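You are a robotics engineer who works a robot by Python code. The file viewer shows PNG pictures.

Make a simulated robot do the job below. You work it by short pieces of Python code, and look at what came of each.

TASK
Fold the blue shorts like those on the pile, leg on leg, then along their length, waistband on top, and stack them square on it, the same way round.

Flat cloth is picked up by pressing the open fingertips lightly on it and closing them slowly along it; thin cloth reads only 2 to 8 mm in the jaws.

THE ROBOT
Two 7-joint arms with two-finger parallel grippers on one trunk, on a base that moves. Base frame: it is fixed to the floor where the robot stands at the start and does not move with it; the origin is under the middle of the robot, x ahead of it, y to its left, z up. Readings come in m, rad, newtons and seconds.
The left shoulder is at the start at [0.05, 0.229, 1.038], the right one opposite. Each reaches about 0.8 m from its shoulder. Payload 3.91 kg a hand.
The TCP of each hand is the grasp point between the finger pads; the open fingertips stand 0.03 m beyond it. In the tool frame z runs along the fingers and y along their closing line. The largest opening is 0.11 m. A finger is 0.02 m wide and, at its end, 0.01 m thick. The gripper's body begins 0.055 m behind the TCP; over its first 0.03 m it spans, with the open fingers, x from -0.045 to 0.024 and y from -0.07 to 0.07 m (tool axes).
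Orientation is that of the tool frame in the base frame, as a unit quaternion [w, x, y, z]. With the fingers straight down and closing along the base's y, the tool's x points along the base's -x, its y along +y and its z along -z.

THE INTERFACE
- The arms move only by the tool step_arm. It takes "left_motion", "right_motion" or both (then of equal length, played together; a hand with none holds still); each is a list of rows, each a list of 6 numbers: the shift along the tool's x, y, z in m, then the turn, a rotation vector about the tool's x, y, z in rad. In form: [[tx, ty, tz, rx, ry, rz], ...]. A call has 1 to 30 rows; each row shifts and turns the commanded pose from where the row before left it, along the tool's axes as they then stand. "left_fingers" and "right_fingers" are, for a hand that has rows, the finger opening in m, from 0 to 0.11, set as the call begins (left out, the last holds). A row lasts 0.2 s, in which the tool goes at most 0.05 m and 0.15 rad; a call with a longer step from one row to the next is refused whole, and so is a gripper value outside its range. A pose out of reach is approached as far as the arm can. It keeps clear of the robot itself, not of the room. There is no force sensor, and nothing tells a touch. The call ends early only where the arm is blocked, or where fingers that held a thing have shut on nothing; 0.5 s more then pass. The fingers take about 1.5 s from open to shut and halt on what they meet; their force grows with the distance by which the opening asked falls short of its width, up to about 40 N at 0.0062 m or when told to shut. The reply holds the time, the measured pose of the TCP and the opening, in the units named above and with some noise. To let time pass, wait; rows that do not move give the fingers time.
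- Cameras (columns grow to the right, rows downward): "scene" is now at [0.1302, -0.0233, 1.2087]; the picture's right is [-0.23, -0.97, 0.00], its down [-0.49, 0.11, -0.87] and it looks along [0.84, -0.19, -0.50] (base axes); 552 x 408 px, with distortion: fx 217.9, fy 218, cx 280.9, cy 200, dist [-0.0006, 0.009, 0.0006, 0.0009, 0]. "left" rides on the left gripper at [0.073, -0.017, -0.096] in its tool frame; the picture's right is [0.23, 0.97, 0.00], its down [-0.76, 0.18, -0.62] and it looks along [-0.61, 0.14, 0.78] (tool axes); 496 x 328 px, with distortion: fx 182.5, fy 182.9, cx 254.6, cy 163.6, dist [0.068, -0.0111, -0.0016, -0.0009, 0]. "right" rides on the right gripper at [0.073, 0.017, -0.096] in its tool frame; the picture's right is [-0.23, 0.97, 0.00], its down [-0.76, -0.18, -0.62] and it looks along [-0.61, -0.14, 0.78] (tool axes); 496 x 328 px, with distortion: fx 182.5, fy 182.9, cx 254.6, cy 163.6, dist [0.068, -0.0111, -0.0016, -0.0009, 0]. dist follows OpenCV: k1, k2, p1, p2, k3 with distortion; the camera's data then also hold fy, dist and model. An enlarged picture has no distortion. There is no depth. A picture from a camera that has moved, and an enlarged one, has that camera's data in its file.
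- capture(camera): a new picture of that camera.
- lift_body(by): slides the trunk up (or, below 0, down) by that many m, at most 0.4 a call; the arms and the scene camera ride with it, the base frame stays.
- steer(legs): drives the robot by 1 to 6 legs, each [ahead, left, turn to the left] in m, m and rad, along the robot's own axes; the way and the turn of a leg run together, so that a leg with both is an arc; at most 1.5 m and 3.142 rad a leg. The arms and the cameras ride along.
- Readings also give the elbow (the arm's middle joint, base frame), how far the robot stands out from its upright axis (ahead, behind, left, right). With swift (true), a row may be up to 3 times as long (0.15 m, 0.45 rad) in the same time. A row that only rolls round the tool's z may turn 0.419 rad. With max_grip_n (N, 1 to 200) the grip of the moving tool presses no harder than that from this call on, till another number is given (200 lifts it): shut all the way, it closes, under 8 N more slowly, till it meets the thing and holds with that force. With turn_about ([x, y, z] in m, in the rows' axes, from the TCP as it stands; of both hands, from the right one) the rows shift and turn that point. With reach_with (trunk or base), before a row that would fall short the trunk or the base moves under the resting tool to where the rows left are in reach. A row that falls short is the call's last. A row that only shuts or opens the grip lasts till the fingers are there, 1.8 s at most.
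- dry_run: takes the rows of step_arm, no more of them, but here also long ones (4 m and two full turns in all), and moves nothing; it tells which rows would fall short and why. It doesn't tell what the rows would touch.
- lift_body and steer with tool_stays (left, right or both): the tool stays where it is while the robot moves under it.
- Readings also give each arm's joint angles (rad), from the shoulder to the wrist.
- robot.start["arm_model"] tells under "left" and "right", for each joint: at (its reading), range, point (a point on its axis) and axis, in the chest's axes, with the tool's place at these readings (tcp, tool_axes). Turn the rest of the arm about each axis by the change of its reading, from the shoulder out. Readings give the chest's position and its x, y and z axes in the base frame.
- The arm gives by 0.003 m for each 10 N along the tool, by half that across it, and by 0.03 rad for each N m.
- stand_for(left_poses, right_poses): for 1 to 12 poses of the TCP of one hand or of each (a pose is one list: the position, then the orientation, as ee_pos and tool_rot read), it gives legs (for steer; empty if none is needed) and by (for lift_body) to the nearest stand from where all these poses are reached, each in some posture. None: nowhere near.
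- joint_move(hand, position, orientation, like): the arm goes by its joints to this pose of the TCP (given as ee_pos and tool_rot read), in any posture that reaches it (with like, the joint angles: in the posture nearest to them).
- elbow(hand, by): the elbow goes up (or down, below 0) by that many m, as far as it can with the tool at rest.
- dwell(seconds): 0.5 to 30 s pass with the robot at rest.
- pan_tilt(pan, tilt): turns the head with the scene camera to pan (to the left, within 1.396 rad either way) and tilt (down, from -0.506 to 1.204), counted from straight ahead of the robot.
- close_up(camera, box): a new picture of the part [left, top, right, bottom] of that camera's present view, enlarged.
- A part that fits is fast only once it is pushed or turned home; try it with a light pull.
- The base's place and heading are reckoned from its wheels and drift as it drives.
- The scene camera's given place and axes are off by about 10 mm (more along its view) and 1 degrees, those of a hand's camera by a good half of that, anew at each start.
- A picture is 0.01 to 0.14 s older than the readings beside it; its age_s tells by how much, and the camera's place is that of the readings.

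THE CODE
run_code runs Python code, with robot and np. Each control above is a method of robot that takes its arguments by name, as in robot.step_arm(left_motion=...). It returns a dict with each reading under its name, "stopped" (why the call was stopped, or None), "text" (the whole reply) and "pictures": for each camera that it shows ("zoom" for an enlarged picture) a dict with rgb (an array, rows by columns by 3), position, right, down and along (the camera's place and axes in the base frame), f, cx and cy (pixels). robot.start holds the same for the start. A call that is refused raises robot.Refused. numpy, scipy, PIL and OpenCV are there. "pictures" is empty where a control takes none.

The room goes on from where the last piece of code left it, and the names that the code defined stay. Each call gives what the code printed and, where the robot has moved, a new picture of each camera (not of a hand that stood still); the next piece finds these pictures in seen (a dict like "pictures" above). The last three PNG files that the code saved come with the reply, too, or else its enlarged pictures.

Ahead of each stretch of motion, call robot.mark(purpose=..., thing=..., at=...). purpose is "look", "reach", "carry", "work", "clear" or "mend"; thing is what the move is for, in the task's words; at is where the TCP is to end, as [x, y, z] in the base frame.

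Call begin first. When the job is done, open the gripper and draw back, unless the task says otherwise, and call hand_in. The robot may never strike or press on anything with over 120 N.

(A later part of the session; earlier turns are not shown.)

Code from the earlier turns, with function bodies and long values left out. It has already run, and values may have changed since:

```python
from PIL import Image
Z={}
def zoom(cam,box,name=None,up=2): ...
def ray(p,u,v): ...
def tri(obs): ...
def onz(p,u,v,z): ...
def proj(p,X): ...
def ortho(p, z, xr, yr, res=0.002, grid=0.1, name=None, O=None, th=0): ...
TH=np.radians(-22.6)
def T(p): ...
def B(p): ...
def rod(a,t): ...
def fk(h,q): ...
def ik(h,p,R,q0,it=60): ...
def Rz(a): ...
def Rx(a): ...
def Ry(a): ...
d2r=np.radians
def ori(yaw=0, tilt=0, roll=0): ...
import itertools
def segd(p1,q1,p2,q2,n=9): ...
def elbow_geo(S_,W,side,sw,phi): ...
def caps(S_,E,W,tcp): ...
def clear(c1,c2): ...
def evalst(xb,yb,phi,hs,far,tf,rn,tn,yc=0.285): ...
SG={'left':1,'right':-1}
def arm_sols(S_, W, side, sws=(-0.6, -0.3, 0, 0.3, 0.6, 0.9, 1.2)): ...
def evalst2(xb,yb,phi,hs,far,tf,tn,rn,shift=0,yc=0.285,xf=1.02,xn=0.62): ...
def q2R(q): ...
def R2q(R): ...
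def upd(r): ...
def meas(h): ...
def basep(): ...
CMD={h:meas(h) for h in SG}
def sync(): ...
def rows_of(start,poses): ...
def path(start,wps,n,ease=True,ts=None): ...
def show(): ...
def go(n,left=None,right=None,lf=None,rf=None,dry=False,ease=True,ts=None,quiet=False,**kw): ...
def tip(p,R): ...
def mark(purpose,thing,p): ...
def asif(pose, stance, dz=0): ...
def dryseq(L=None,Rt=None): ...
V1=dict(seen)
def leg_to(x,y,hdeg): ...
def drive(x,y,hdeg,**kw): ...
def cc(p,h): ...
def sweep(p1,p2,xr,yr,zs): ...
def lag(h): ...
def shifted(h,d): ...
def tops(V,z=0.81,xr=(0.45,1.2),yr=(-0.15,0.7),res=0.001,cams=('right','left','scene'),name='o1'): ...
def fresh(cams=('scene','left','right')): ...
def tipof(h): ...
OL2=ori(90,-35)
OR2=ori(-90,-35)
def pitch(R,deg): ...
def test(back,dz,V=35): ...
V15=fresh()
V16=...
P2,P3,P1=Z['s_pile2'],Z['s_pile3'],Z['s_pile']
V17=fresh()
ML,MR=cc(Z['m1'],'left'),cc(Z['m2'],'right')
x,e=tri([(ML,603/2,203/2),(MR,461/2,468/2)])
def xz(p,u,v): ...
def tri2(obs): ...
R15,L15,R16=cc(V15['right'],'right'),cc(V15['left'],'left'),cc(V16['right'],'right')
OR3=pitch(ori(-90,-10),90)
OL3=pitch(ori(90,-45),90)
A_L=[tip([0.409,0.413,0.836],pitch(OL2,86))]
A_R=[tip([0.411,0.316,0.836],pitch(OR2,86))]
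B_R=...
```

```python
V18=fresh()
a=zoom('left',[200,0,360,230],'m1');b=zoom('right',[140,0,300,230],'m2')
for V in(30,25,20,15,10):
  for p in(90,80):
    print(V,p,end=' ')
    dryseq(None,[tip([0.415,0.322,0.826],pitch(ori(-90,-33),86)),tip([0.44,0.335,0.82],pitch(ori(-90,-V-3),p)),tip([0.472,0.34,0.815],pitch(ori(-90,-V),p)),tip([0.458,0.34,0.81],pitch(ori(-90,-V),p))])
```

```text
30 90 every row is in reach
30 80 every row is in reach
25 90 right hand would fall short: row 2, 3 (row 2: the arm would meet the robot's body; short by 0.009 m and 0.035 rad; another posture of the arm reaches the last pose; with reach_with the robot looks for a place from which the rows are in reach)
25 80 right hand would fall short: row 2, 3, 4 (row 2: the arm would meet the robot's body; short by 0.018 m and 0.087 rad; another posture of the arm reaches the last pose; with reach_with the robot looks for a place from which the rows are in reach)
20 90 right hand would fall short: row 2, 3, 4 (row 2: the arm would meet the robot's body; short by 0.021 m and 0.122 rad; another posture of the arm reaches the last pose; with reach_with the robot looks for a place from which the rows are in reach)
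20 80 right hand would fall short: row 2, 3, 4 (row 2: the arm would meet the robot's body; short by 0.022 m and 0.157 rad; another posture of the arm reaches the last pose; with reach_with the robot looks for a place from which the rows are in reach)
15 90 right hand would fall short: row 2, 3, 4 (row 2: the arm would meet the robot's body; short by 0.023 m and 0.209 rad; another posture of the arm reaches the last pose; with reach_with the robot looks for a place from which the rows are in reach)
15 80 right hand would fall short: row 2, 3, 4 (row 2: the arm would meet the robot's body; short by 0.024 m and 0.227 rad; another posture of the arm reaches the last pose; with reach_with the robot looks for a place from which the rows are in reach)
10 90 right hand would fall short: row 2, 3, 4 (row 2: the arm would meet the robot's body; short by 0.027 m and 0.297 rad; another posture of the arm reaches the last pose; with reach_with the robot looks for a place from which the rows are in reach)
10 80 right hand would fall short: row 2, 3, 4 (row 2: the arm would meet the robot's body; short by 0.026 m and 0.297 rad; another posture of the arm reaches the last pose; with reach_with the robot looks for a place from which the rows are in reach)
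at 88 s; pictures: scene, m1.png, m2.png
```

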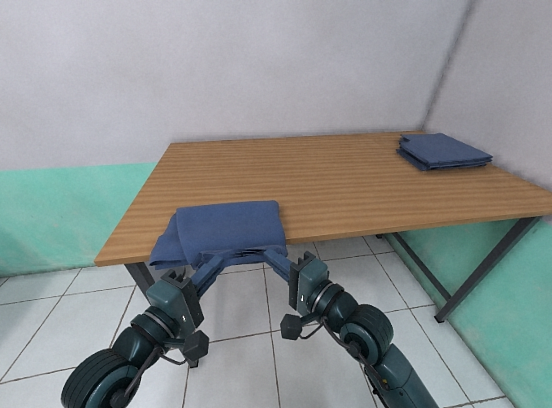

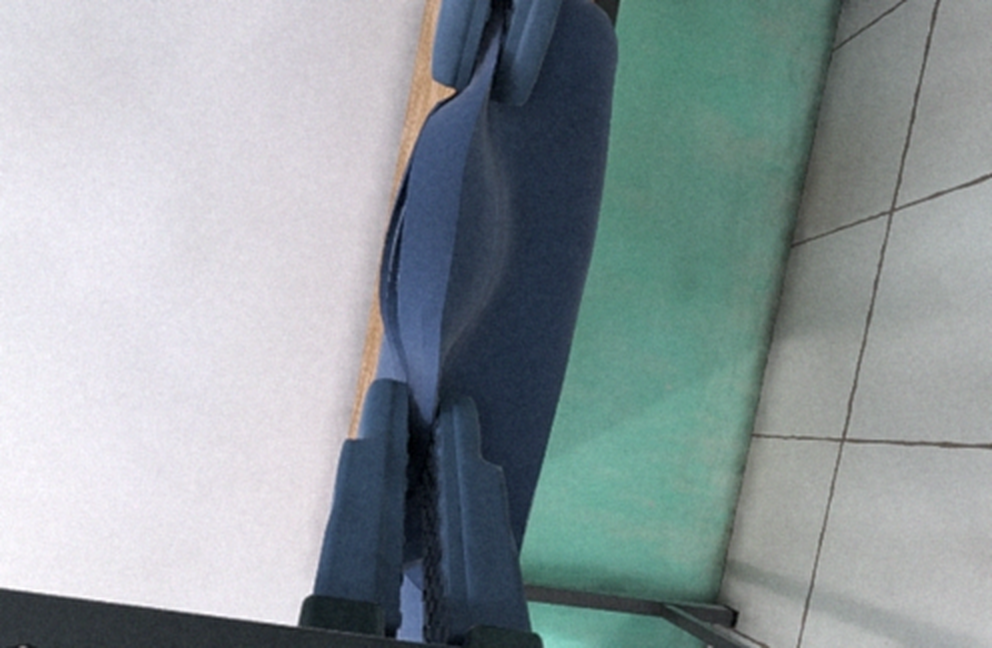

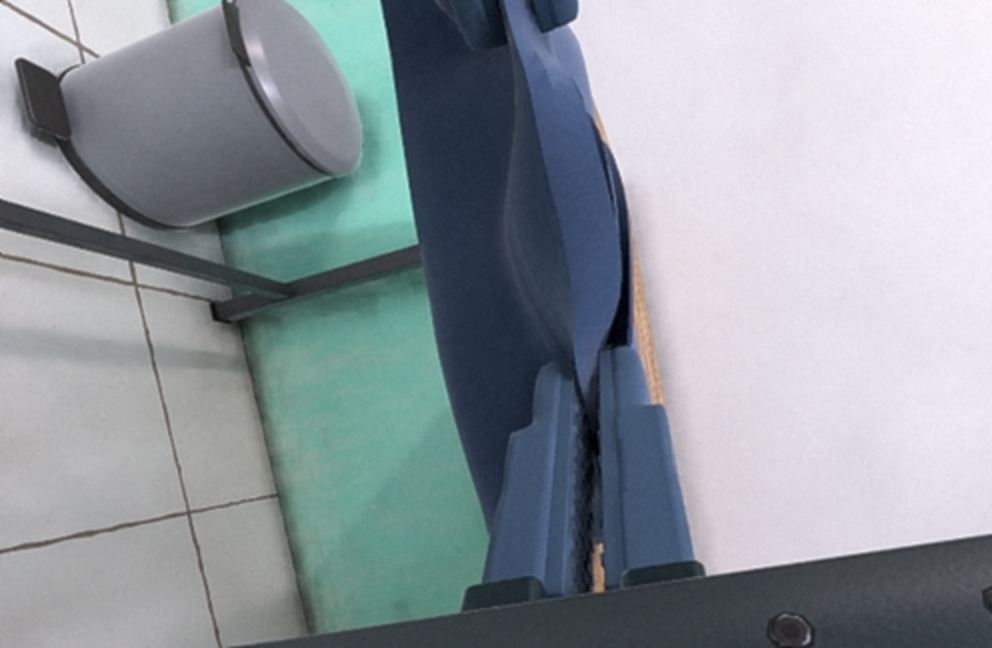

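```python
ML=cc(Z['m1'],'left');o,d=xz(ML,590/2,250/2);print('sag bottom z',[(x,round(o[1]+d[1]*(x-o[0])/d[0],3)) for x in(0.42,0.44)])
b=basep();sN=(b[0],b[1],np.degrees(b[2]))
def relay(dz):
    out=[]
    for y,O in((0.413,OL2),(0.316,OR2)):
        w=[tip([0.49,y,0.89],pitch(O,70))]
        w+=[asif(tip([x,y,z],pitch(O,p)),sN,dz) for x,z,p in((0.58,1.055,55),(0.675,1.04,45),(0.58,0.965,55),(0.5,0.9,72),(0.42,0.838,88))]
        out.append(w)
    Rx_=[asif(x,sN,dz) for x in(tip([0.43,0.325,0.826],pitch(ori(-90,-27),89)),tip([0.472,0.34,0.815],OR3),tip([0.458,0.34,0.81],OR3),tip([0.472,0.34,0.812],OR3),tip([0.472,0.34,0.812],OR3))]
    Lx_=[out[0][-1]]*4+[asif(tip([0.468,0.462,0.815],OL3),sN,dz)]
    print(dz,end=' ');dryseq(out[0]+Lx_,out[1]+Rx_)
for dz in(0.1,0.14,0.18,0.22):relay(dz)
```

```text
sag bottom z [(0.42, np.float64(0.791)), (0.44, np.float64(0.781))]
0.1 right hand would fall short: row 8, 9, 10, 11 (row 8: the arm would meet the robot's body; short by 0.044 m and 0.279 rad; the last pose is in reach with the trunk moved by -0.05 m; with reach_with the robot looks for a place from which the rows are in reach)
0.14 right hand would fall short: row 7 (row 7: the arm would meet the robot's body; short by 0.005 m and 0.035 rad; the last pose is in reach with the trunk moved by -0.15 m; with reach_with the robot looks for a place from which the rows are in reach)
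0.18 right hand would fall short: row 7 (row 7: the arm would meet the robot's body; short by 0.005 m and 0.035 rad; the last pose is in reach with the trunk moved by 0.1 m; with reach_with the robot looks for a place from which the rows are in reach)
0.22 right hand would fall short: row 8 (row 8: the arm would meet the robot's body; short by 0.043 m and 0.279 rad; no clear posture reaches the last pose from here; it does with the base -0.071 m ahead and 0.071 to the left; it does with the tool turned by [0.122, 0.506, 0.0] rad about the base axes; with reach_with the robot looks for a place from which the rows are in reach)
at 88 s; pictures: scene
```

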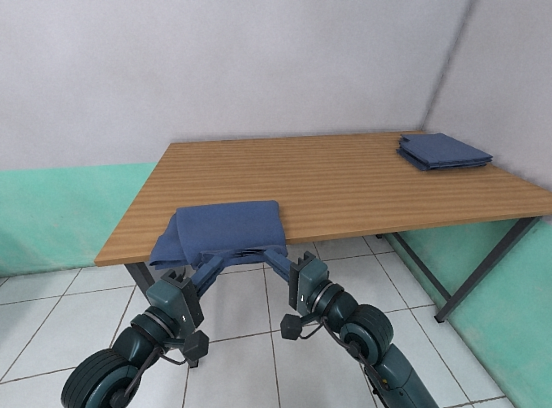

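```python
def ok(L=None,Rt=None):
    a={}
    if L:a['left_motion']=rows_of(CMD['left'],L)
    if Rt:a['right_motion']=rows_of(CMD['right'],Rt)
    t=robot.dry_run(**a)['text'];return 'ok' if 'every row' in t else t[:170].replace('\n',' | ')
def H(h,V,p): return pitch(ori(90 if h=='left' else -90,-V),p)
for VL,yL,xL in((35,0.413,0.41),(50,0.413,0.41),(65,0.413,0.41),(45,0.462,0.468),(55,0.462,0.468),(35,0.6,0.41)):
  for VR in(10,20):
    Lp=tip([xL,yL,0.83],H('left',VL,88))
    print(VL,yL,VR,ok([Lp]*4,[CMD['right'],tip([0.44,0.325,0.826],H('right',33,88)),tip([0.472,0.34,0.815],H('right',28,90)),tip([0.472,0.34,0.815],H('right',VR,90))]))
```

```text
35 0.413 10 right hand would fall short: row 3, 4 (row 3: the arm would meet the robot's body; short by 0.011 m and 0.035 rad; another posture of the arm reaches the last pose; with 
35 0.413 20 right hand would fall short: row 3, 4 (row 3: the arm would meet the robot's body; short by 0.011 m and 0.035 rad; another posture of the arm reaches the last pose; with 
50 0.413 10 right hand would fall short: row 3, 4 (row 3: the arm would meet the robot's body; short by 0.011 m and 0.035 rad; another posture of the arm reaches the last pose; with 
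50 0.413 20 right hand would fall short: row 3, 4 (row 3: the arm would meet the robot's body; short by 0.011 m and 0.035 rad; another posture of the arm reaches the last pose; with 
65 0.413 10 right hand would fall short: row 3, 4 (row 3: the arm would meet the robot's body; short by 0.011 m and 0.035 rad; another posture of the arm reaches the last pose; with 
65 0.413 20 right hand would fall short: row 3, 4 (row 3: the arm would meet the robot's body; short by 0.011 m and 0.035 rad; another posture of the arm reaches the last pose; with 
45 0.462 10 right hand would fall short: row 3, 4 (row 3: the arm would meet the robot's body; short by 0.011 m and 0.035 rad; another posture of the arm reaches the last pose; with 
45 0.462 20 right hand would fall short: row 3, 4 (row 3: the arm would meet the robot's body; short by 0.011 m and 0.035 rad; another posture of the arm reaches the last pose; with 
55 0.462 10 right hand would fall short: row 3, 4 (row 3: the arm would meet the robot's body; short by 0.011 m and 0.035 rad; another posture of the arm reaches the last pose; with 
55 0.462 20 right hand would fall short: row 3, 4 (row 3: the arm would meet the robot's body; short by 0.011 m and 0.035 rad; another posture of the arm reaches the last pose; with 
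35 0.6 10 right hand would fall short: row 3, 4 (row 3: the arm would meet the robot's body; short by 0.011 m and 0.035 rad; another posture of the arm reaches the last pose; with 
35 0.6 20 right hand would fall short: row 3, 4 (row 3: the arm would meet the robot's body; short by 0.011 m and 0.035 rad; another posture of the arm reaches the last pose; with
at 88 s; pictures: scene
```

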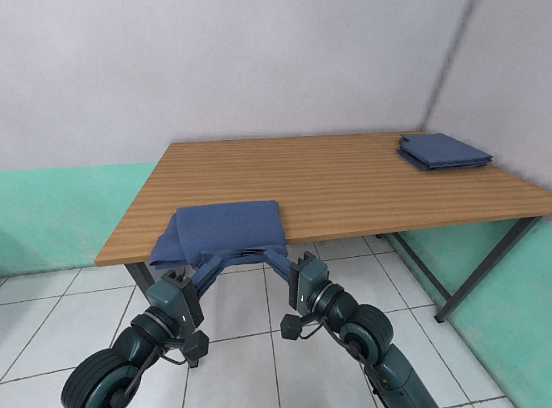

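```python
def seqR(dx,dy,dz,VR=10):
    w=[tip([0.44,0.325,0.83],H('right',35,86)),tip([0.45,0.33,0.82],H('right',27,90)),tip([0.472,0.34,0.815],H('right',VR,90))]
    return [(p-np.array([dx,dy,dz]),R) for p,R in w]
for dx,dy,dz in((0,0.05,0),(0,0.1,0),(0,0.15,0),(-0.08,0,0),(-0.15,0,0),(0,0,0.07),(0,0.05,0.1),(0,0.1,0.1),(0,0.05,0.15),(0,0,0.15),(0,0,-0.1),(0,0.1,-0.1)):
    print(dx,dy,dz,ok(None,seqR(dx,dy,dz)))
```

```text
0 0.05 0 right hand would fall short: row 3 (row 3: the arm would meet the robot's body; short by 0.018 m and 0.192 rad; another posture of the arm reaches the last pose; with rea
0 0.1 0 right hand would fall short: row 3 (row 3: the arm would meet the robot's body; short by 0.008 m and 0.087 rad; another posture of the arm reaches the last pose; with rea
0 0.15 0 ok
-0.08 0 0 right hand would fall short: row 3 (row 3: the arm would meet the robot's body; short by 0.026 m and 0.279 rad; another posture of the arm reaches the last pose; with rea
-0.15 0 0 right hand would fall short: row 3 (row 3: the arm would meet the robot's body; short by 0.022 m and 0.227 rad; another posture of the arm reaches the last pose; with rea
0 0 0.07 right hand would fall short: row 3 (row 3: the arm would meet the robot's body; short by 0.027 m and 0.279 rad; another posture of the arm reaches the last pose; with rea
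0 0.05 0.1 right hand would fall short: row 3 (row 3: the arm would meet the robot's body; short by 0.013 m and 0.14 rad; the last pose is in reach with the trunk moved by -0.05 m; 
0 0.1 0.1 ok
0 0.05 0.15 right hand would fall short: row 3 (row 3: the arm would meet the robot's body; short by 0.02 m and 0.209 rad; the last pose is in reach with the trunk moved by 0.05 m; w
0 0 0.15 right hand would fall short: row 2 (row 2: the arm would meet the robot's body; short by 0.006 m and 0.052 rad; the last pose is in reach with the trunk moved by -0.15 m;
0 0 -0.1 right hand would fall short: row 2, 3 (row 2: the arm would meet the robot's body; short by 0.008 m and 0.07 rad; another posture of the arm reaches the last pose; with r
0 0.1 -0.1 right hand would fall short: row 3 (row 3: the arm would meet the robot's body; short by 0.013 m and 0.14 rad; another posture of the arm reaches the last pose; with reac
at 88 s; pictures: scene
```

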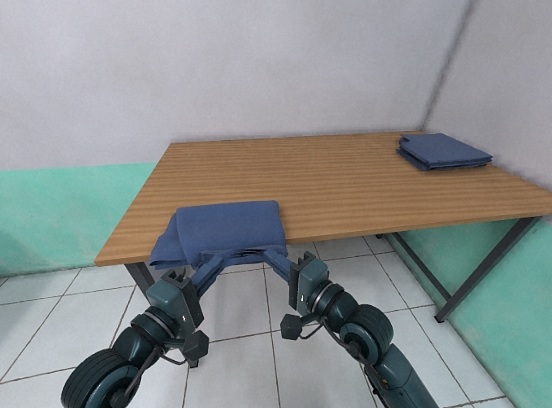

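```python
W=((0.50,0.945,66),(0.59,1.03,52),(0.685,1.018,42))
Lw=[tip([x,0.413,z],pitch(OL2,p)) for x,z,p in W];Rw=[tip([x+0.002,0.316,z],pitch(OR2,p)) for x,z,p in W]
W2=((0.60,0.98,50),(0.52,0.915,62),(0.46,0.865,72),(0.416,0.838,80))
Lw2=[tip([x,0.413,z],pitch(OL2,p)) for x,z,p in W2];Rw2=[tip([x+0.002,0.316,z],pitch(OR2,p)) for x,z,p in W2]
t=ok(Lw+Lw2,Rw+Rw2);print(t)
if t=='ok':
    mark('mend','second fold of the blue shorts',[0.67,0.365,1.04])
    go(13,left=Lw,right=Rw)
    V19=fresh();tops(V19,z=0.815,xr=(0.35,0.85),yr=(0.15,0.7));a=zoom('scene',[110,120,330,300],'m3')
```

```text
ok
left p [0.6685 0.4298 1.0367] err [-0.0001 -0.0004  0.0004] rot err 0.009 w 0.0065 q [1.311, -0.009, -0.171, 0.963, -2.452, 1.45, -1.473] elb [0.324 0.583 0.976]
right p [0.6699 0.299  1.0365] err [-0.0006  0.0002  0.0002] rot err 0.005 w 0.0047 q [1.335, -0.012, -0.222, 0.918, -2.412, 1.414, -1.461] elb [0.321 0.139 0.984]
base [-0.033  0.358 -0.01 ] chest z 1.0372 t 91.4 stopped None [0.73, 0.3, 0.3, 0.3]
at 92 s; pictures: scene, right, left, o1.png, m3.png
```

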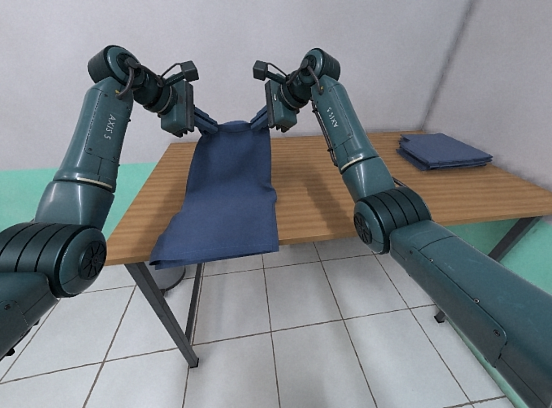

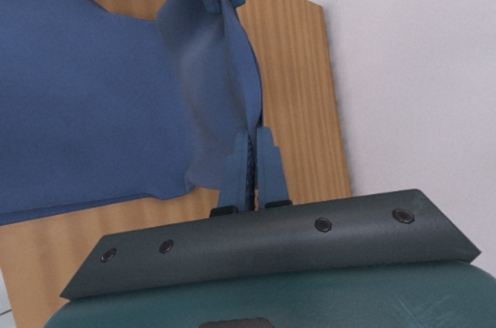

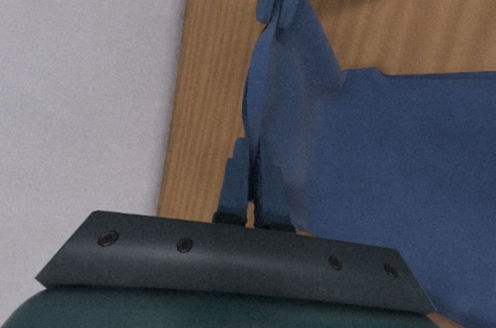

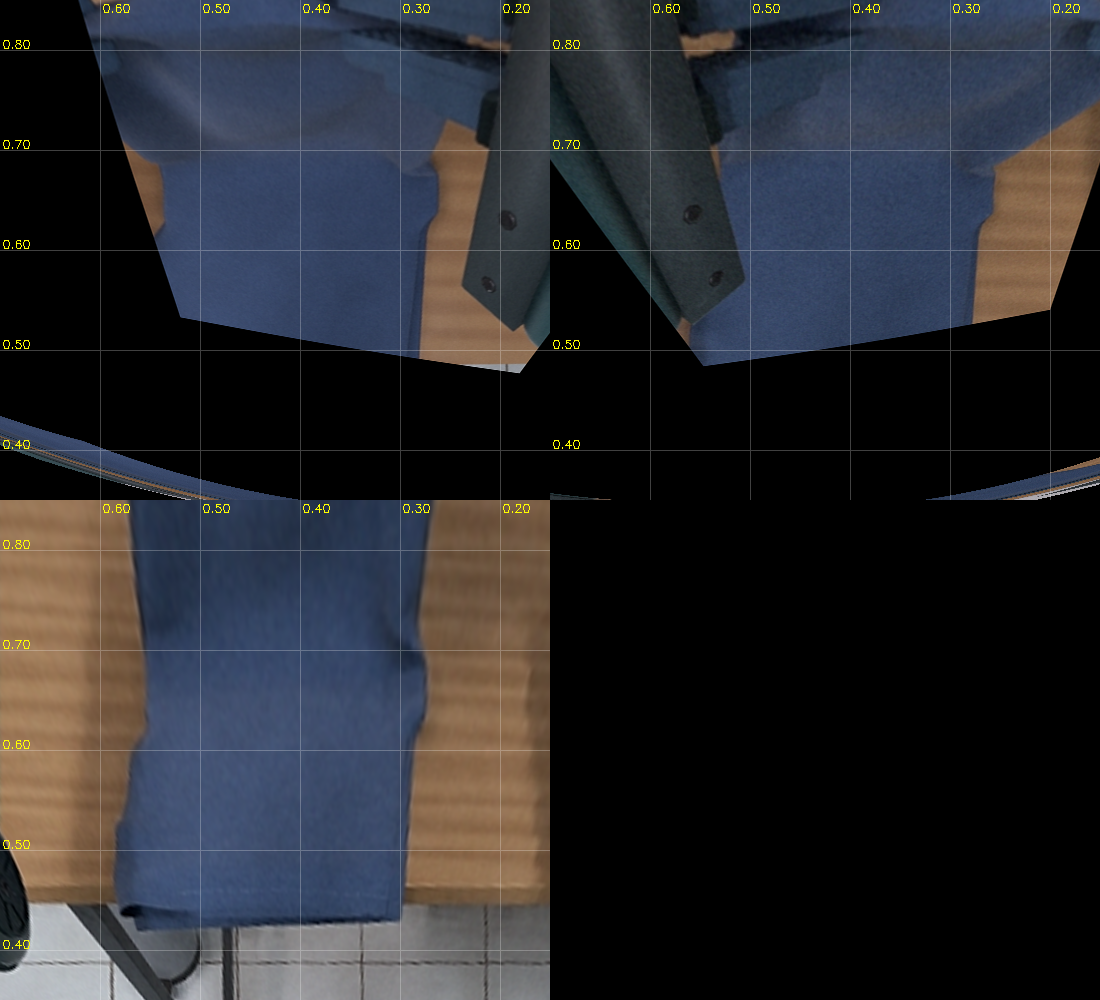

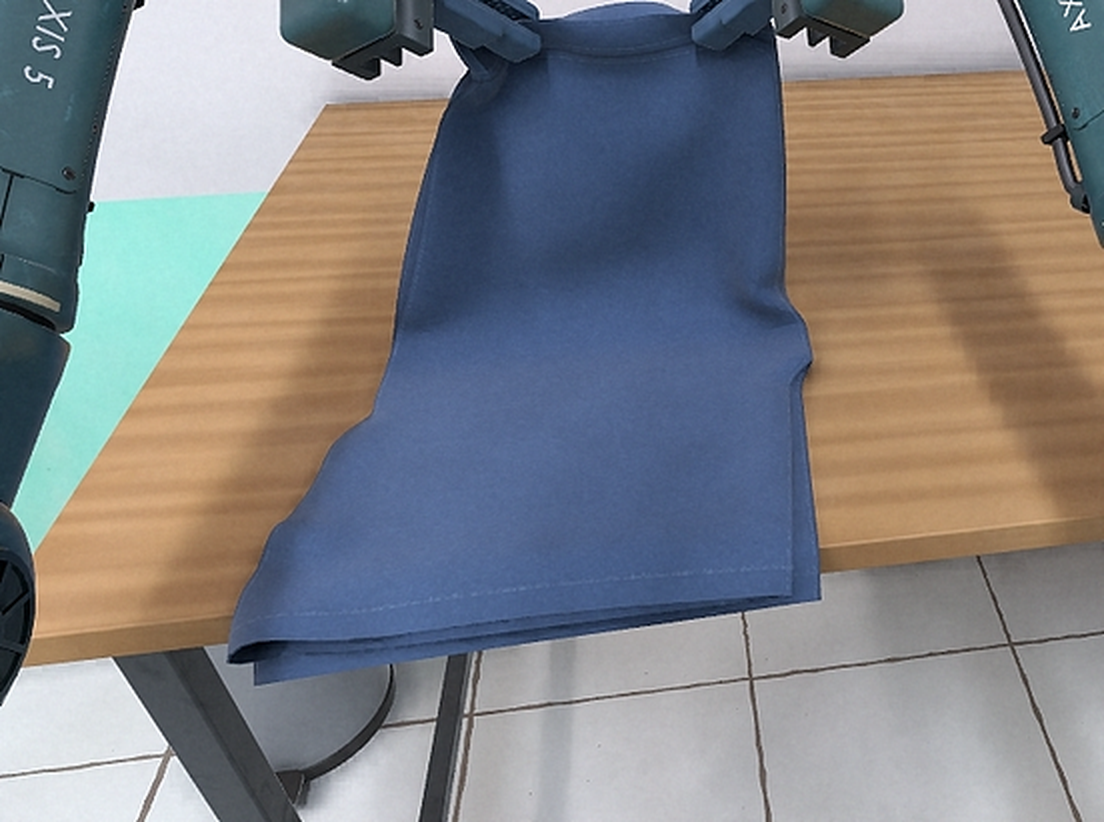

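```python
mark('work','fold the blue shorts along their length',[0.392,0.365,0.842])
go(15,left=Lw2,right=Rw2)
V20=fresh();a=zoom('scene',[120,185,330,320],'m3')
Image.fromarray(np.hstack([ortho(V['scene'],0.82,(0.35,0.85),(0.15,0.7),0.001,th=TH) for V in(V18,V19,V20)])).save('o1.png')
```

```text
left p [0.3917 0.4301 0.8421] err [-0.0001 -0.0001 -0.0002] rot err 0.006 w 0.0065 q [-0.138, 0.227, -0.318, 2.316, -2.69, 0.693, -1.691] elb [-0.003  0.656  0.734]
right p [0.3938 0.2983 0.8422] err [-0.     -0.0005 -0.0001] rot err 0.002 w 0.0045 q [-0.112, 0.225, -0.347, 2.297, -2.709, 0.689, -1.672] elb [-0.     0.071  0.733]
base [-0.033  0.358 -0.01 ] chest z 1.0371 t 95.6 stopped None [0.46, 0.3, 0.35, 0.35]
at 96 s; pictures: scene, right, left, m3.png, o1.png
```

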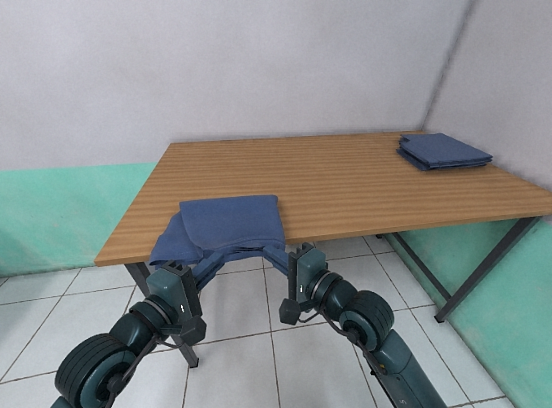

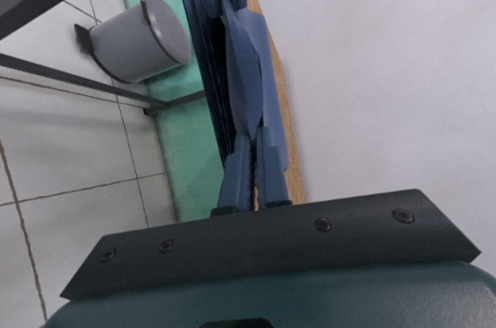

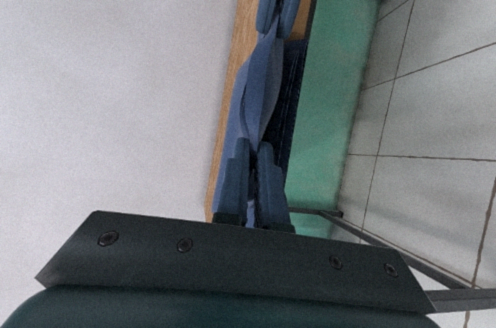

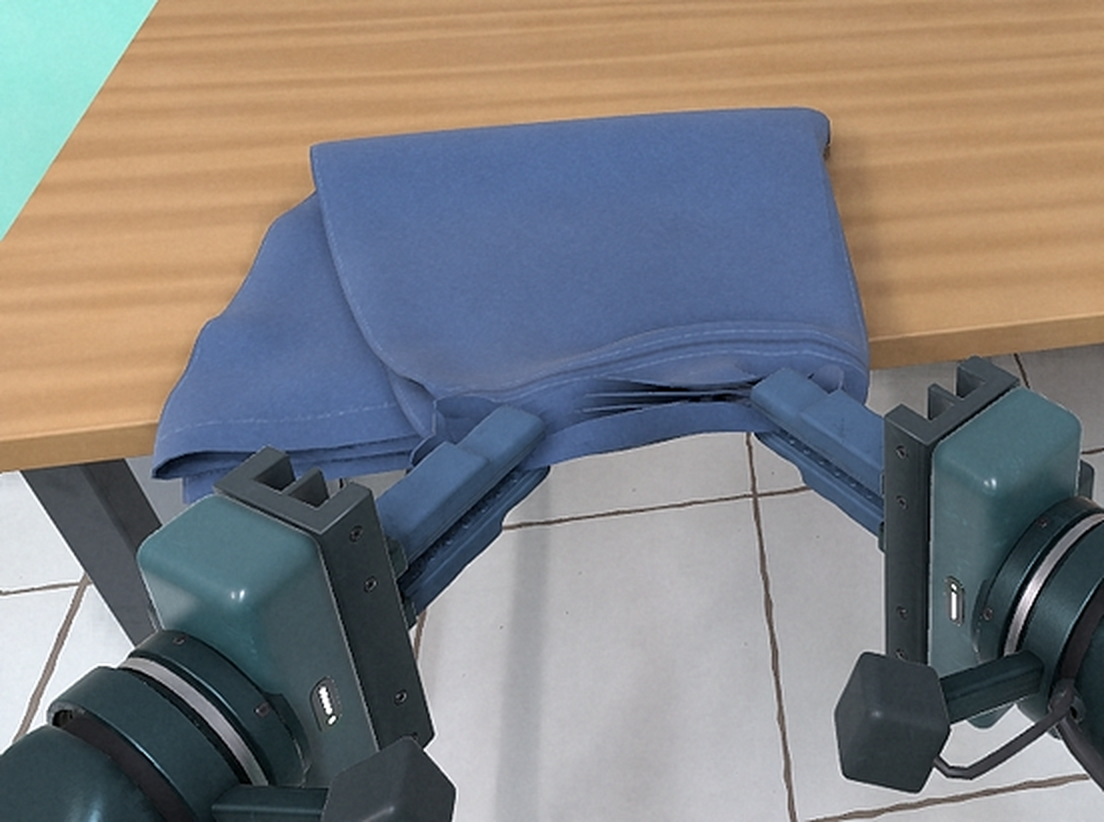

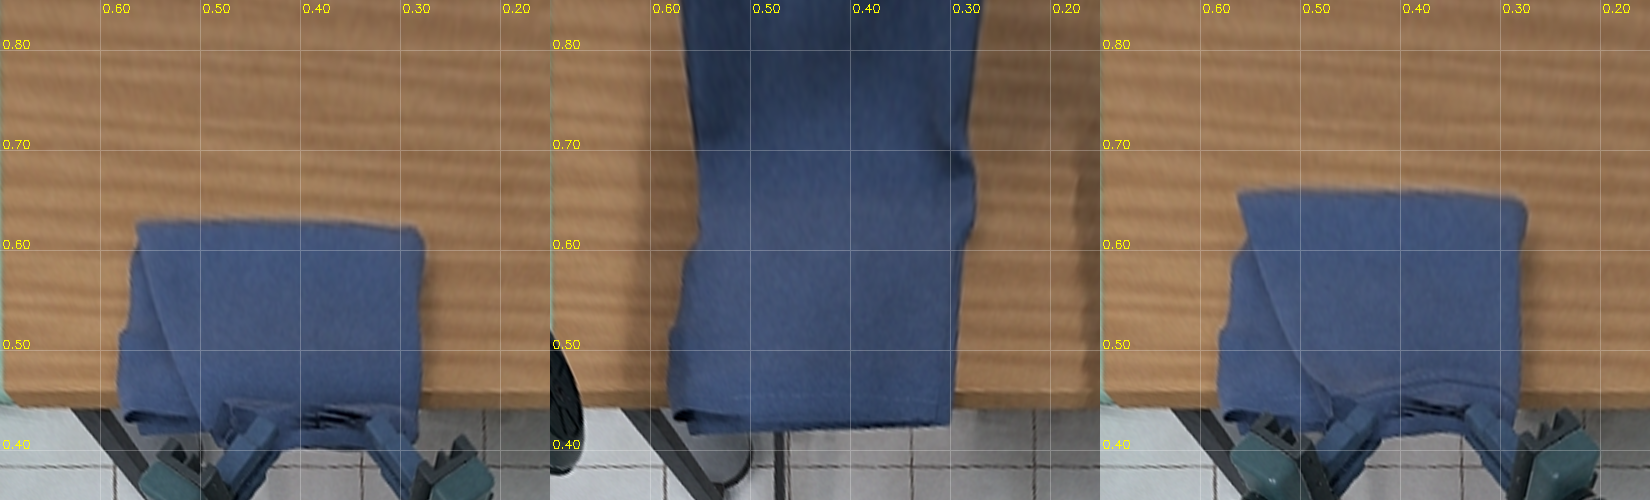

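```python
# wall: the vertical corner line seen from two stands, and the wall's foot
def hdir(p,u,v):
    o,d=ray(p,u,v);o,d=T(o),T(d);return o[:2],d[:2]/np.linalg.norm(d[:2])
def trixy(obs):
    A=np.zeros((2,2));b=np.zeros(2)
    for p,u,v in obs:
        o,d=hdir(p,u,v);M=np.eye(2)-np.outer(d,d);A+=M;b+=M@o
    return np.linalg.solve(A,b).round(3)
print('room corner',trixy([(P2,640/2,55/2),(P3,315/2,90/2)]))
L1c=cc(V1['left'],'left')
print('wall foot',[T(onz(L1c,u,v,0)).round(3).tolist() for u,v in((215,43),(260,49),(305,54))],'leg foot',T(onz(L1c,202,52,0)).round(3))
for z in(0.805,):print('table right edge',[T(onz(P3,u/2,v/2,z)).round(3).tolist() for u,v in((272,197),(350,238),(940,527),(1100,603))])
def pile_pose(h,V,p,yt,zt):
    x=0.98 if h=='left' else 0.775
    return tip([x,yt,zt],Rz(d2r(-90))@H(h,V,p))
res=[]
for xb,yb,ph,VL,VR,p in itertools.product((0.30,0.335,0.37),np.arange(-0.25,0.05,0.025),(-15,-25,-35,-45,-55),(-10,-25,-40),(-15,0,15,30),(15,25)):
    Rb=Rz(d2r(ph));O=np.array([xb,yb,1.04]);cs={};D=0;good=True
    for h,V in(('left',VL),('right',VR)):
        t,R=pile_pose(h,V,p,-0.525,0.865);W=t-0.19*R[:,2];S_=O+Rb@[0.05,SG[h]*0.229,0]
        D=max(D,np.linalg.norm(W-S_));E=elbow_geo(S_,W,SG[h],0.2,0)
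        if E is None or D>0.59:good=False;break
        cs[h]=caps(S_,E,W,t)
        if h=='right':ey=E[1]
    if not good:continue
    knee=min(np.linalg.norm((O+Rb@[x,y,0])[:2]-[0.53,-0.56]) for x in(0,0.1,0.2) for y in(-0.15,0.15))
    res.append((round(min(clear(cs['left'],cs['right'])+0.02,ey+0.61-0.07,knee-0.09),3),round(D,3),xb,round(yb,3),ph,VL,VR,p,round(ey,3),round(knee,2),round(clear(cs['left'],cs['right']),3)))
res.sort(reverse=True)
for p in(15,25):
  for xb in(0.30,0.335,0.37):
    for x in [x for x in res if x[7]==p and x[2]==xb][:3]:print([float(v) for v in x])
```

```text
room corner [ 1.147 -0.585]
wall foot [[0.483, -0.632, 0.0], [0.233, -0.633, 0.0], [-0.033, -0.635, 0.0]] leg foot [ 0.551 -0.578  0.   ]
table right edge [[1.177, -0.614, 0.805], [1.108, -0.609, 0.805], [0.76, -0.602, 0.805], [0.695, -0.603, 0.805]]
[0.034, 0.586, 0.3, -0.2, -55.0, -10.0, 15.0, 15.0, -0.506, 0.26, 0.072]
[0.034, 0.586, 0.3, -0.2, -55.0, -25.0, 15.0, 15.0, -0.506, 0.26, 0.02]
[0.032, 0.575, 0.3, -0.125, -55.0, -25.0, 30.0, 15.0, -0.508, 0.3, 0.055]
[0.052, 0.585, 0.335, -0.125, -55.0, -10.0, 15.0, 15.0, -0.488, 0.27, 0.072]
[0.04, 0.578, 0.335, -0.1, -55.0, -25.0, 15.0, 15.0, -0.464, 0.29, 0.02]
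[0.04, 0.57, 0.335, -0.125, -55.0, -25.0, 15.0, 15.0, -0.488, 0.27, 0.02]
[0.047, 0.584, 0.37, -0.15, -55.0, -10.0, 0.0, 15.0, -0.482, 0.23, 0.027]
[0.041, 0.582, 0.37, -0.1, -55.0, -10.0, 15.0, 15.0, -0.499, 0.27, 0.072]
[0.04, 0.574, 0.37, -0.075, -55.0, -25.0, 15.0, 15.0, -0.476, 0.29, 0.02]
[0.08, 0.588, 0.3, -0.15, -55.0, -10.0, 15.0, 25.0, -0.46, 0.29, 0.072]
[0.075, 0.588, 0.3, -0.075, -55.0, -25.0, 30.0, 25.0, -0.46, 0.33, 0.055]
[0.061, 0.584, 0.3, -0.175, -55.0, -10.0, 15.0, 25.0, -0.479, 0.27, 0.072]
[0.077, 0.577, 0.335, -0.1, -55.0, -10.0, 15.0, 25.0, -0.463, 0.29, 0.072]
[0.074, 0.587, 0.335, -0.05, -55.0, -25.0, 30.0, 25.0, -0.466, 0.33, 0.055]
[0.056, 0.56, 0.335, -0.125, -55.0, -10.0, 15.0, 25.0, -0.484, 0.27, 0.072]
[0.075, 0.589, 0.37, -0.025, -55.0, -25.0, 30.0, 25.0, -0.464, 0.33, 0.055]
[0.066, 0.573, 0.37, -0.075, -55.0, -10.0, 15.0, 25.0, -0.474, 0.29, 0.072]
[0.053, 0.567, 0.37, -0.05, -55.0, -25.0, 30.0, 25.0, -0.487, 0.31, 0.055]
at 96 s; pictures: none, as the robot has not moved
```

```python
VL_,VR_=-12,18
sP=(0.17,0.33,0);sQ=(0.32,-0.13,-55)
def rel(h,y): return [tip([0.398,y,0.836],H(h,35,82)),tip([0.36,y+SG[h]*0.02,0.845],H(h,35,78))]
def full(h,y,y2,V):
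    w=rel(h,y)+[tip([0.40,y+SG[h]*0.03,0.92],H(h,33,45))]
    w+=[asif(tip([0.635,y2,0.91],H(h,V,-3)),sP),asif(tip([0.635,y2,0.81],H(h,V,-3)),sP),asif(tip([0.58,y2,1.0],H(h,V,10)),sP)]
    w+=[asif(pile_pose(h,V,20,-0.27,1.11),sQ,0.1),asif(pile_pose(h,V,20,-0.42,0.93),sQ,0.1),asif(pile_pose(h,V,20,-0.525,0.865),sQ,0.1)]
    return w
Lf,Rf=full('left',0.413,0.51,VL_),full('right',0.316,0.305,VR_)
dryseq(Lf,Rf)
```

```text
left hand would fall short: row 3, 4, 5 (row 3: joint 4 at its end (1 is at the shoulder); short by 0.097 m and 0.559 rad; another posture of the arm reaches the last pose; with reach_with the robot looks for a place from which the rows are in reach)
right hand would fall short: row 3, 4, 7, 8 (row 3: joint 4 at its end (1 is at the shoulder); short by 0.092 m and 0.541 rad; another posture of the arm reaches the last pose; with reach_with the robot looks for a place from which the rows are in reach)
at 96 s; pictures: scene
```

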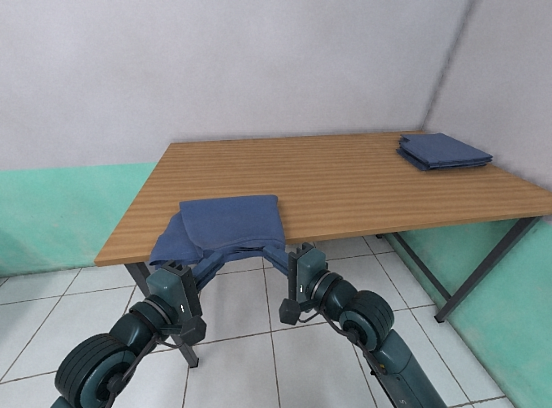

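```python
def full(h,y,y2,V,sP,zc=1.11,pc=20):
    w=rel(h,y)+[tip([0.42,y+SG[h]*0.03,0.92],H(h,35,70)),tip([0.54,y+SG[h]*0.04,0.95],H(h,35,35)),tip([0.54,y+SG[h]*0.04,0.94],H(h,28,8))]
    w+=[asif(tip([0.635,y2,0.91],H(h,V,-3)),sP),asif(tip([0.635,y2,0.81],H(h,V,-3)),sP),asif(tip([0.58,y2,1.0],H(h,V,15)),sP)]
    w+=[asif(pile_pose(h,V,pc,-0.30,zc),sQ,0.1),asif(pile_pose(h,V,20,-0.42,0.93),sQ,0.1),asif(pile_pose(h,V,20,-0.525,0.865),sQ,0.1)]
    return w
for sP in((0.10,0.33,0),(0.12,0.25,0)):
  for pc in(20,35):
    print(sP,pc);dryseq(full('left',0.413,0.51,VL_,sP,pc=pc),full('right',0.316,0.305,VR_,sP,pc=pc))
```

```text
(0.1, 0.33, 0) 20
left hand would fall short: row 3 (row 3: joint 4 at its end (1 is at the shoulder); short by 0.075 m and 0.105 rad; another posture of the arm reaches the last pose; with reach_with the robot looks for a place from which the rows are in reach)
right hand would fall short: row 9, 10 (row 9: joint 2 at its end (1 is at the shoulder); short by 0.041 m and 0.087 rad; another posture of the arm reaches the last pose; with reach_with the robot looks for a place from which the rows are in reach)
(0.1, 0.33, 0) 35
left hand would fall short: row 3 (row 3: joint 4 at its end (1 is at the shoulder); short by 0.075 m and 0.105 rad; another posture of the arm reaches the last pose; with reach_with the robot looks for a place from which the rows are in reach)
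right hand would fall short: row 9, 10 (row 9: joint 2 at its end (1 is at the shoulder); short by 0.058 m and 0.122 rad; another posture of the arm reaches the last pose; with reach_with the robot looks for a place from which the rows are in reach)
(0.12, 0.25, 0) 20
left hand would fall short: row 3 (row 3: joint 4 at its end (1 is at the shoulder); short by 0.075 m and 0.105 rad; another posture of the arm reaches the last pose; with reach_with the robot looks for a place from which the rows are in reach)
right hand would fall short: row 9, 10 (row 9: joint 2 at its end (1 is at the shoulder); short by 0.039 m and 0.105 rad; another posture of the arm reaches the last pose; with reach_with the robot looks for a place from which the rows are in reach)
(0.12, 0.25, 0) 35
left hand would fall short: row 3 (row 3: joint 4 at its end (1 is at the shoulder); short by 0.075 m and 0.105 rad; another posture of the arm reaches the last pose; with reach_with the robot looks for a place from which the rows are in reach)
right hand would fall short: row 9, 10 (row 9: joint 2 at its end (1 is at the shoulder); short by 0.055 m and 0.157 rad; another posture of the arm reaches the last pose; with reach_with the robot looks for a place from which the rows are in reach)
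at 96 s; pictures: scene
```

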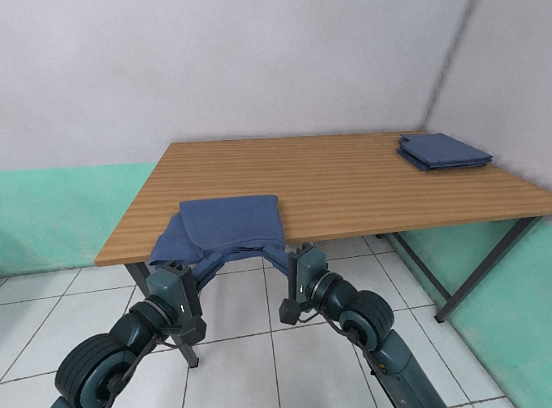

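```python
def full(h,y,y2,V,sP,sQ,y0,dz=0.11,pe=22):
    w=rel(h,y)+[tip([0.50,y+SG[h]*0.04,0.85],H(h,35,45)),tip([0.54,y+SG[h]*0.04,0.84],H(h,28,8))]
    w+=[asif(tip([0.635,y2,0.91],H(h,V,-3)),sP,dz),asif(tip([0.635,y2,0.81],H(h,V,-3)),sP,dz),asif(tip([0.58,y2,1.0],H(h,V,5)),sP,dz)]
    w+=[asif(pile_pose(h,V,8,y0,1.09),sQ,dz),asif(pile_pose(h,V,12,y0-0.04,0.99),sQ,dz),asif(pile_pose(h,V,pe,-0.525,0.865),sQ,dz),asif(pile_pose(h,V,pe,-0.50,0.95),sQ,dz)]
    return w
sP=(0.12,0.30,0)
for sQ in((0.32,-0.13,-55),(0.335,-0.14,-50),(0.35,-0.16,-45)):
  for y0 in(-0.36,-0.41):
    print(sQ,y0,end=' ');dryseq(full('left',0.413,0.51,VL_,sP,sQ,y0),full('right',0.316,0.305,VR_,sP,sQ,y0))
```

```text
(0.32, -0.13, -55) -0.36 every row is in reach
(0.32, -0.13, -55) -0.41 every row is in reach
(0.335, -0.14, -50) -0.36 every row is in reach
(0.335, -0.14, -50) -0.41 every row is in reach
(0.35, -0.16, -45) -0.36 every row is in reach
(0.35, -0.16, -45) -0.41 every row is in reach
at 96 s; pictures: scene
```

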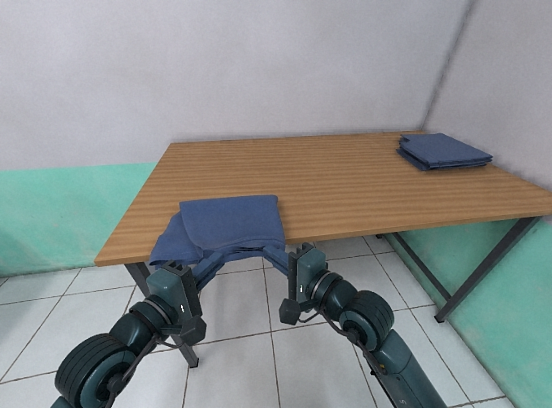

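```python
mark('work','fold the blue shorts along their length',[0.373,0.365,0.84])
go(3,left=rel('left',0.413)[:1],right=[tip([0.400,0.316,0.836],H('right',35,82))],quiet=True)
mark('clear','blue shorts',[0.335,0.365,0.845])
Lw=[tip([0.396,0.414,0.838],H('left',35,82)),tip([0.362,0.435,0.842],H('left',35,82))];Rw=[tip([0.398,0.315,0.838],H('right',35,82)),tip([0.364,0.295,0.842],H('right',35,82))]
go(6,left=Lw,right=Rw,lf=0.048,rf=0.048,ts=[0,0.4,1])
V21=fresh();a=zoom('scene',[120,185,330,320],'m3');a=zoom('left',[150,0,400,230],'m1');b=zoom('right',[100,0,350,230],'m2')
```

```text
left p [0.3372 0.4527 0.8451] err [-0.0004  0.0005 -0.0003] rot err 0.006 w 0.0479 q [-0.374, 0.271, -0.243, 2.47, -2.604, 0.607, -1.817] elb [-0.072  0.671  0.75 ]
right p [0.3395 0.2778 0.8456] err [-0.0002  0.      0.0002] rot err 0.002 w 0.0482 q [-0.34, 0.258, -0.276, 2.456, -2.635, 0.625, -1.798] elb [-0.068  0.061  0.747]
base [-0.033  0.358 -0.01 ] chest z 1.0368 t 99.2 stopped None [0.4, 0.3, 0.37, 0.36]
at 101 s; pictures: scene, right, left, m3.png, m1.png, m2.png
```

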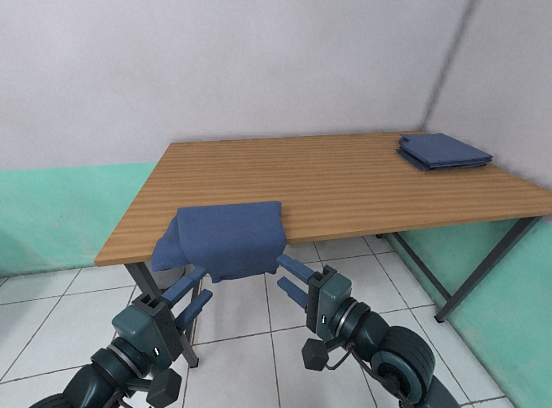

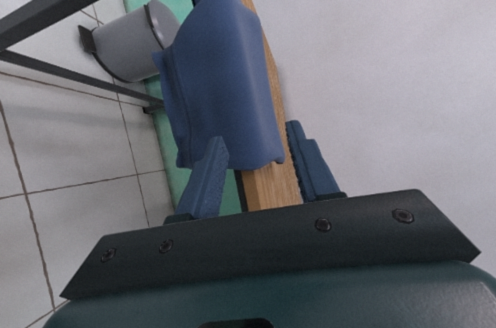

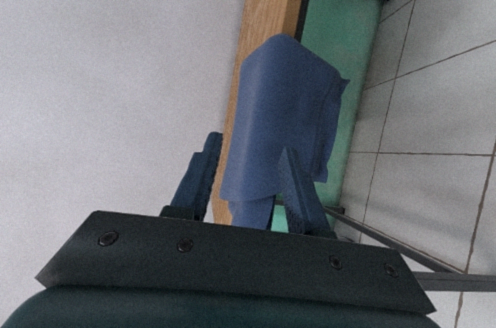

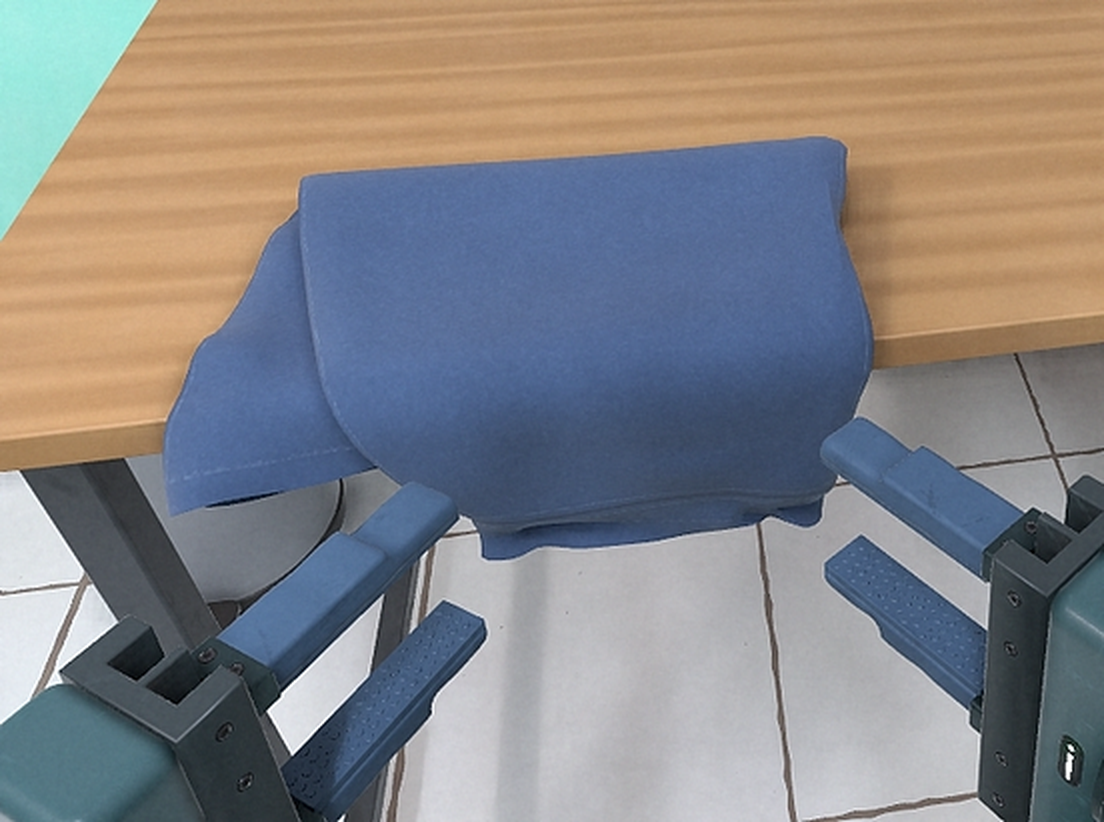

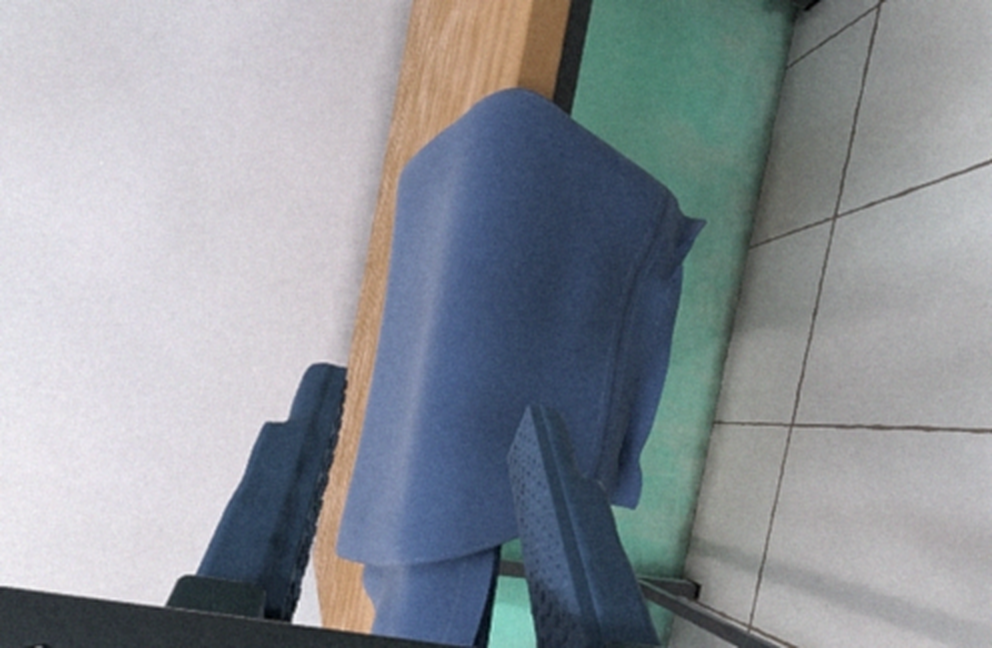

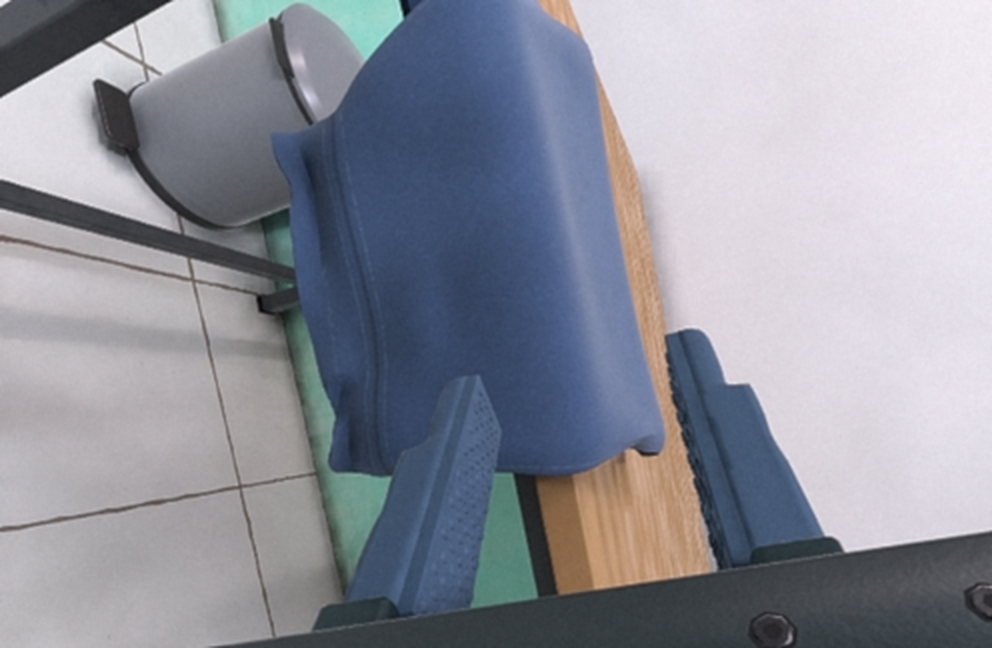

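```python
V22=fresh(('scene',))
Image.fromarray(np.hstack([ortho(V['scene'],0.82,(0.35,0.85),(0.15,0.7),0.001,th=TH) for V in(V20,V21,V22)])).save('o1.png')
ML,MR=cc(Z['m1'],'left'),cc(Z['m2'],'right')
x,e=tri([(ML,706/2,220/2),(MR,330/2,468/2)]);print('waist corner at the middle fold',T(x).round(4),e)
x,e=tri([(ML,638/2,506/2),(MR,272/2,133/2)]);print('outer waist corner',T(x).round(4),e)
```

```text
waist corner at the middle fold [0.4837 0.2895 0.6661] [0.0069, 0.0069]
outer waist corner [0.4561 0.4567 0.6949] [0.0049, 0.0049]
at 102 s; pictures: o1.png
```

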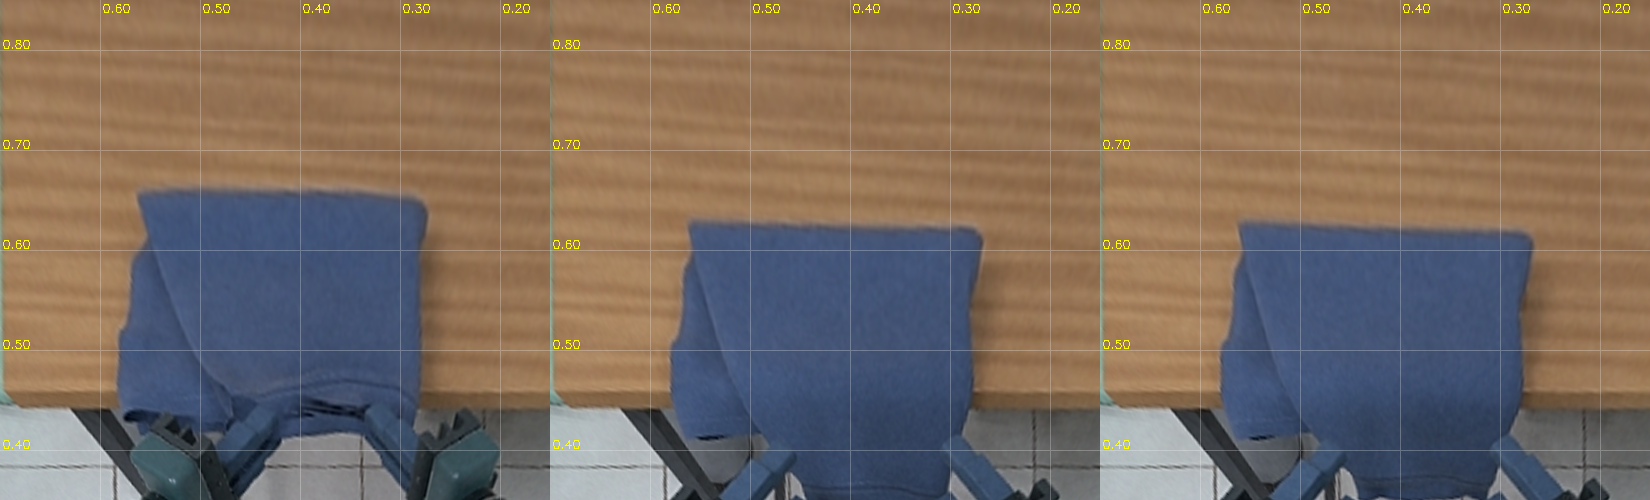

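```python
def lowest(R,w):
    P=np.array([[sx*0.01,sy*(w/2+t),0.03] for sx in(-1,1) for sy in(-1,1) for t in(0,0.01)])@R.T
    return P[np.argmin(P[:,2])]
def touch(x,y,z,R,w=0.048): return (np.array([x,y,z])-lowest(R,w),R)
Lw=[tip([0.43,0.45,0.882],H('left',35,74)),tip([0.54,0.475,0.885],H('left',35,42)),touch(0.565,0.49,0.84,H('left',35,20)),touch(0.565,0.49,0.811,H('left',35,18))]
Rw=[tip([0.43,0.30,0.882],H('right',35,74)),tip([0.54,0.315,0.885],H('right',35,42)),touch(0.56,0.315,0.84,H('right',35,20)),touch(0.56,0.315,0.811,H('right',35,18))]
mark('mend','blue shorts creeping over the table edge',Lw[-1][0])
go(13,left=Lw,right=Rw,ts=[0,0.2,0.55,0.83,1],ease=False)
```

```text
left p [0.5877 0.4992 0.8515] err [-0.0003  0.0002  0.0012] rot err 0.003 w 0.0477 q [0.909, 0.164, -0.175, 1.222, -2.295, 1.688, -1.351] elb [0.273 0.637 0.864]
right p [0.5827 0.3058 0.8515] err [-0.0002 -0.0002  0.0012] rot err 0.004 w 0.0481 q [0.927, 0.026, -0.274, 1.206, -2.368, 1.618, -1.246] elb [0.275 0.129 0.866]
base [-0.033  0.358 -0.01 ] chest z 1.0368 t 104.8 stopped None [0.66, 0.3, 0.33, 0.3]
at 105 s; pictures: scene, right, left
```

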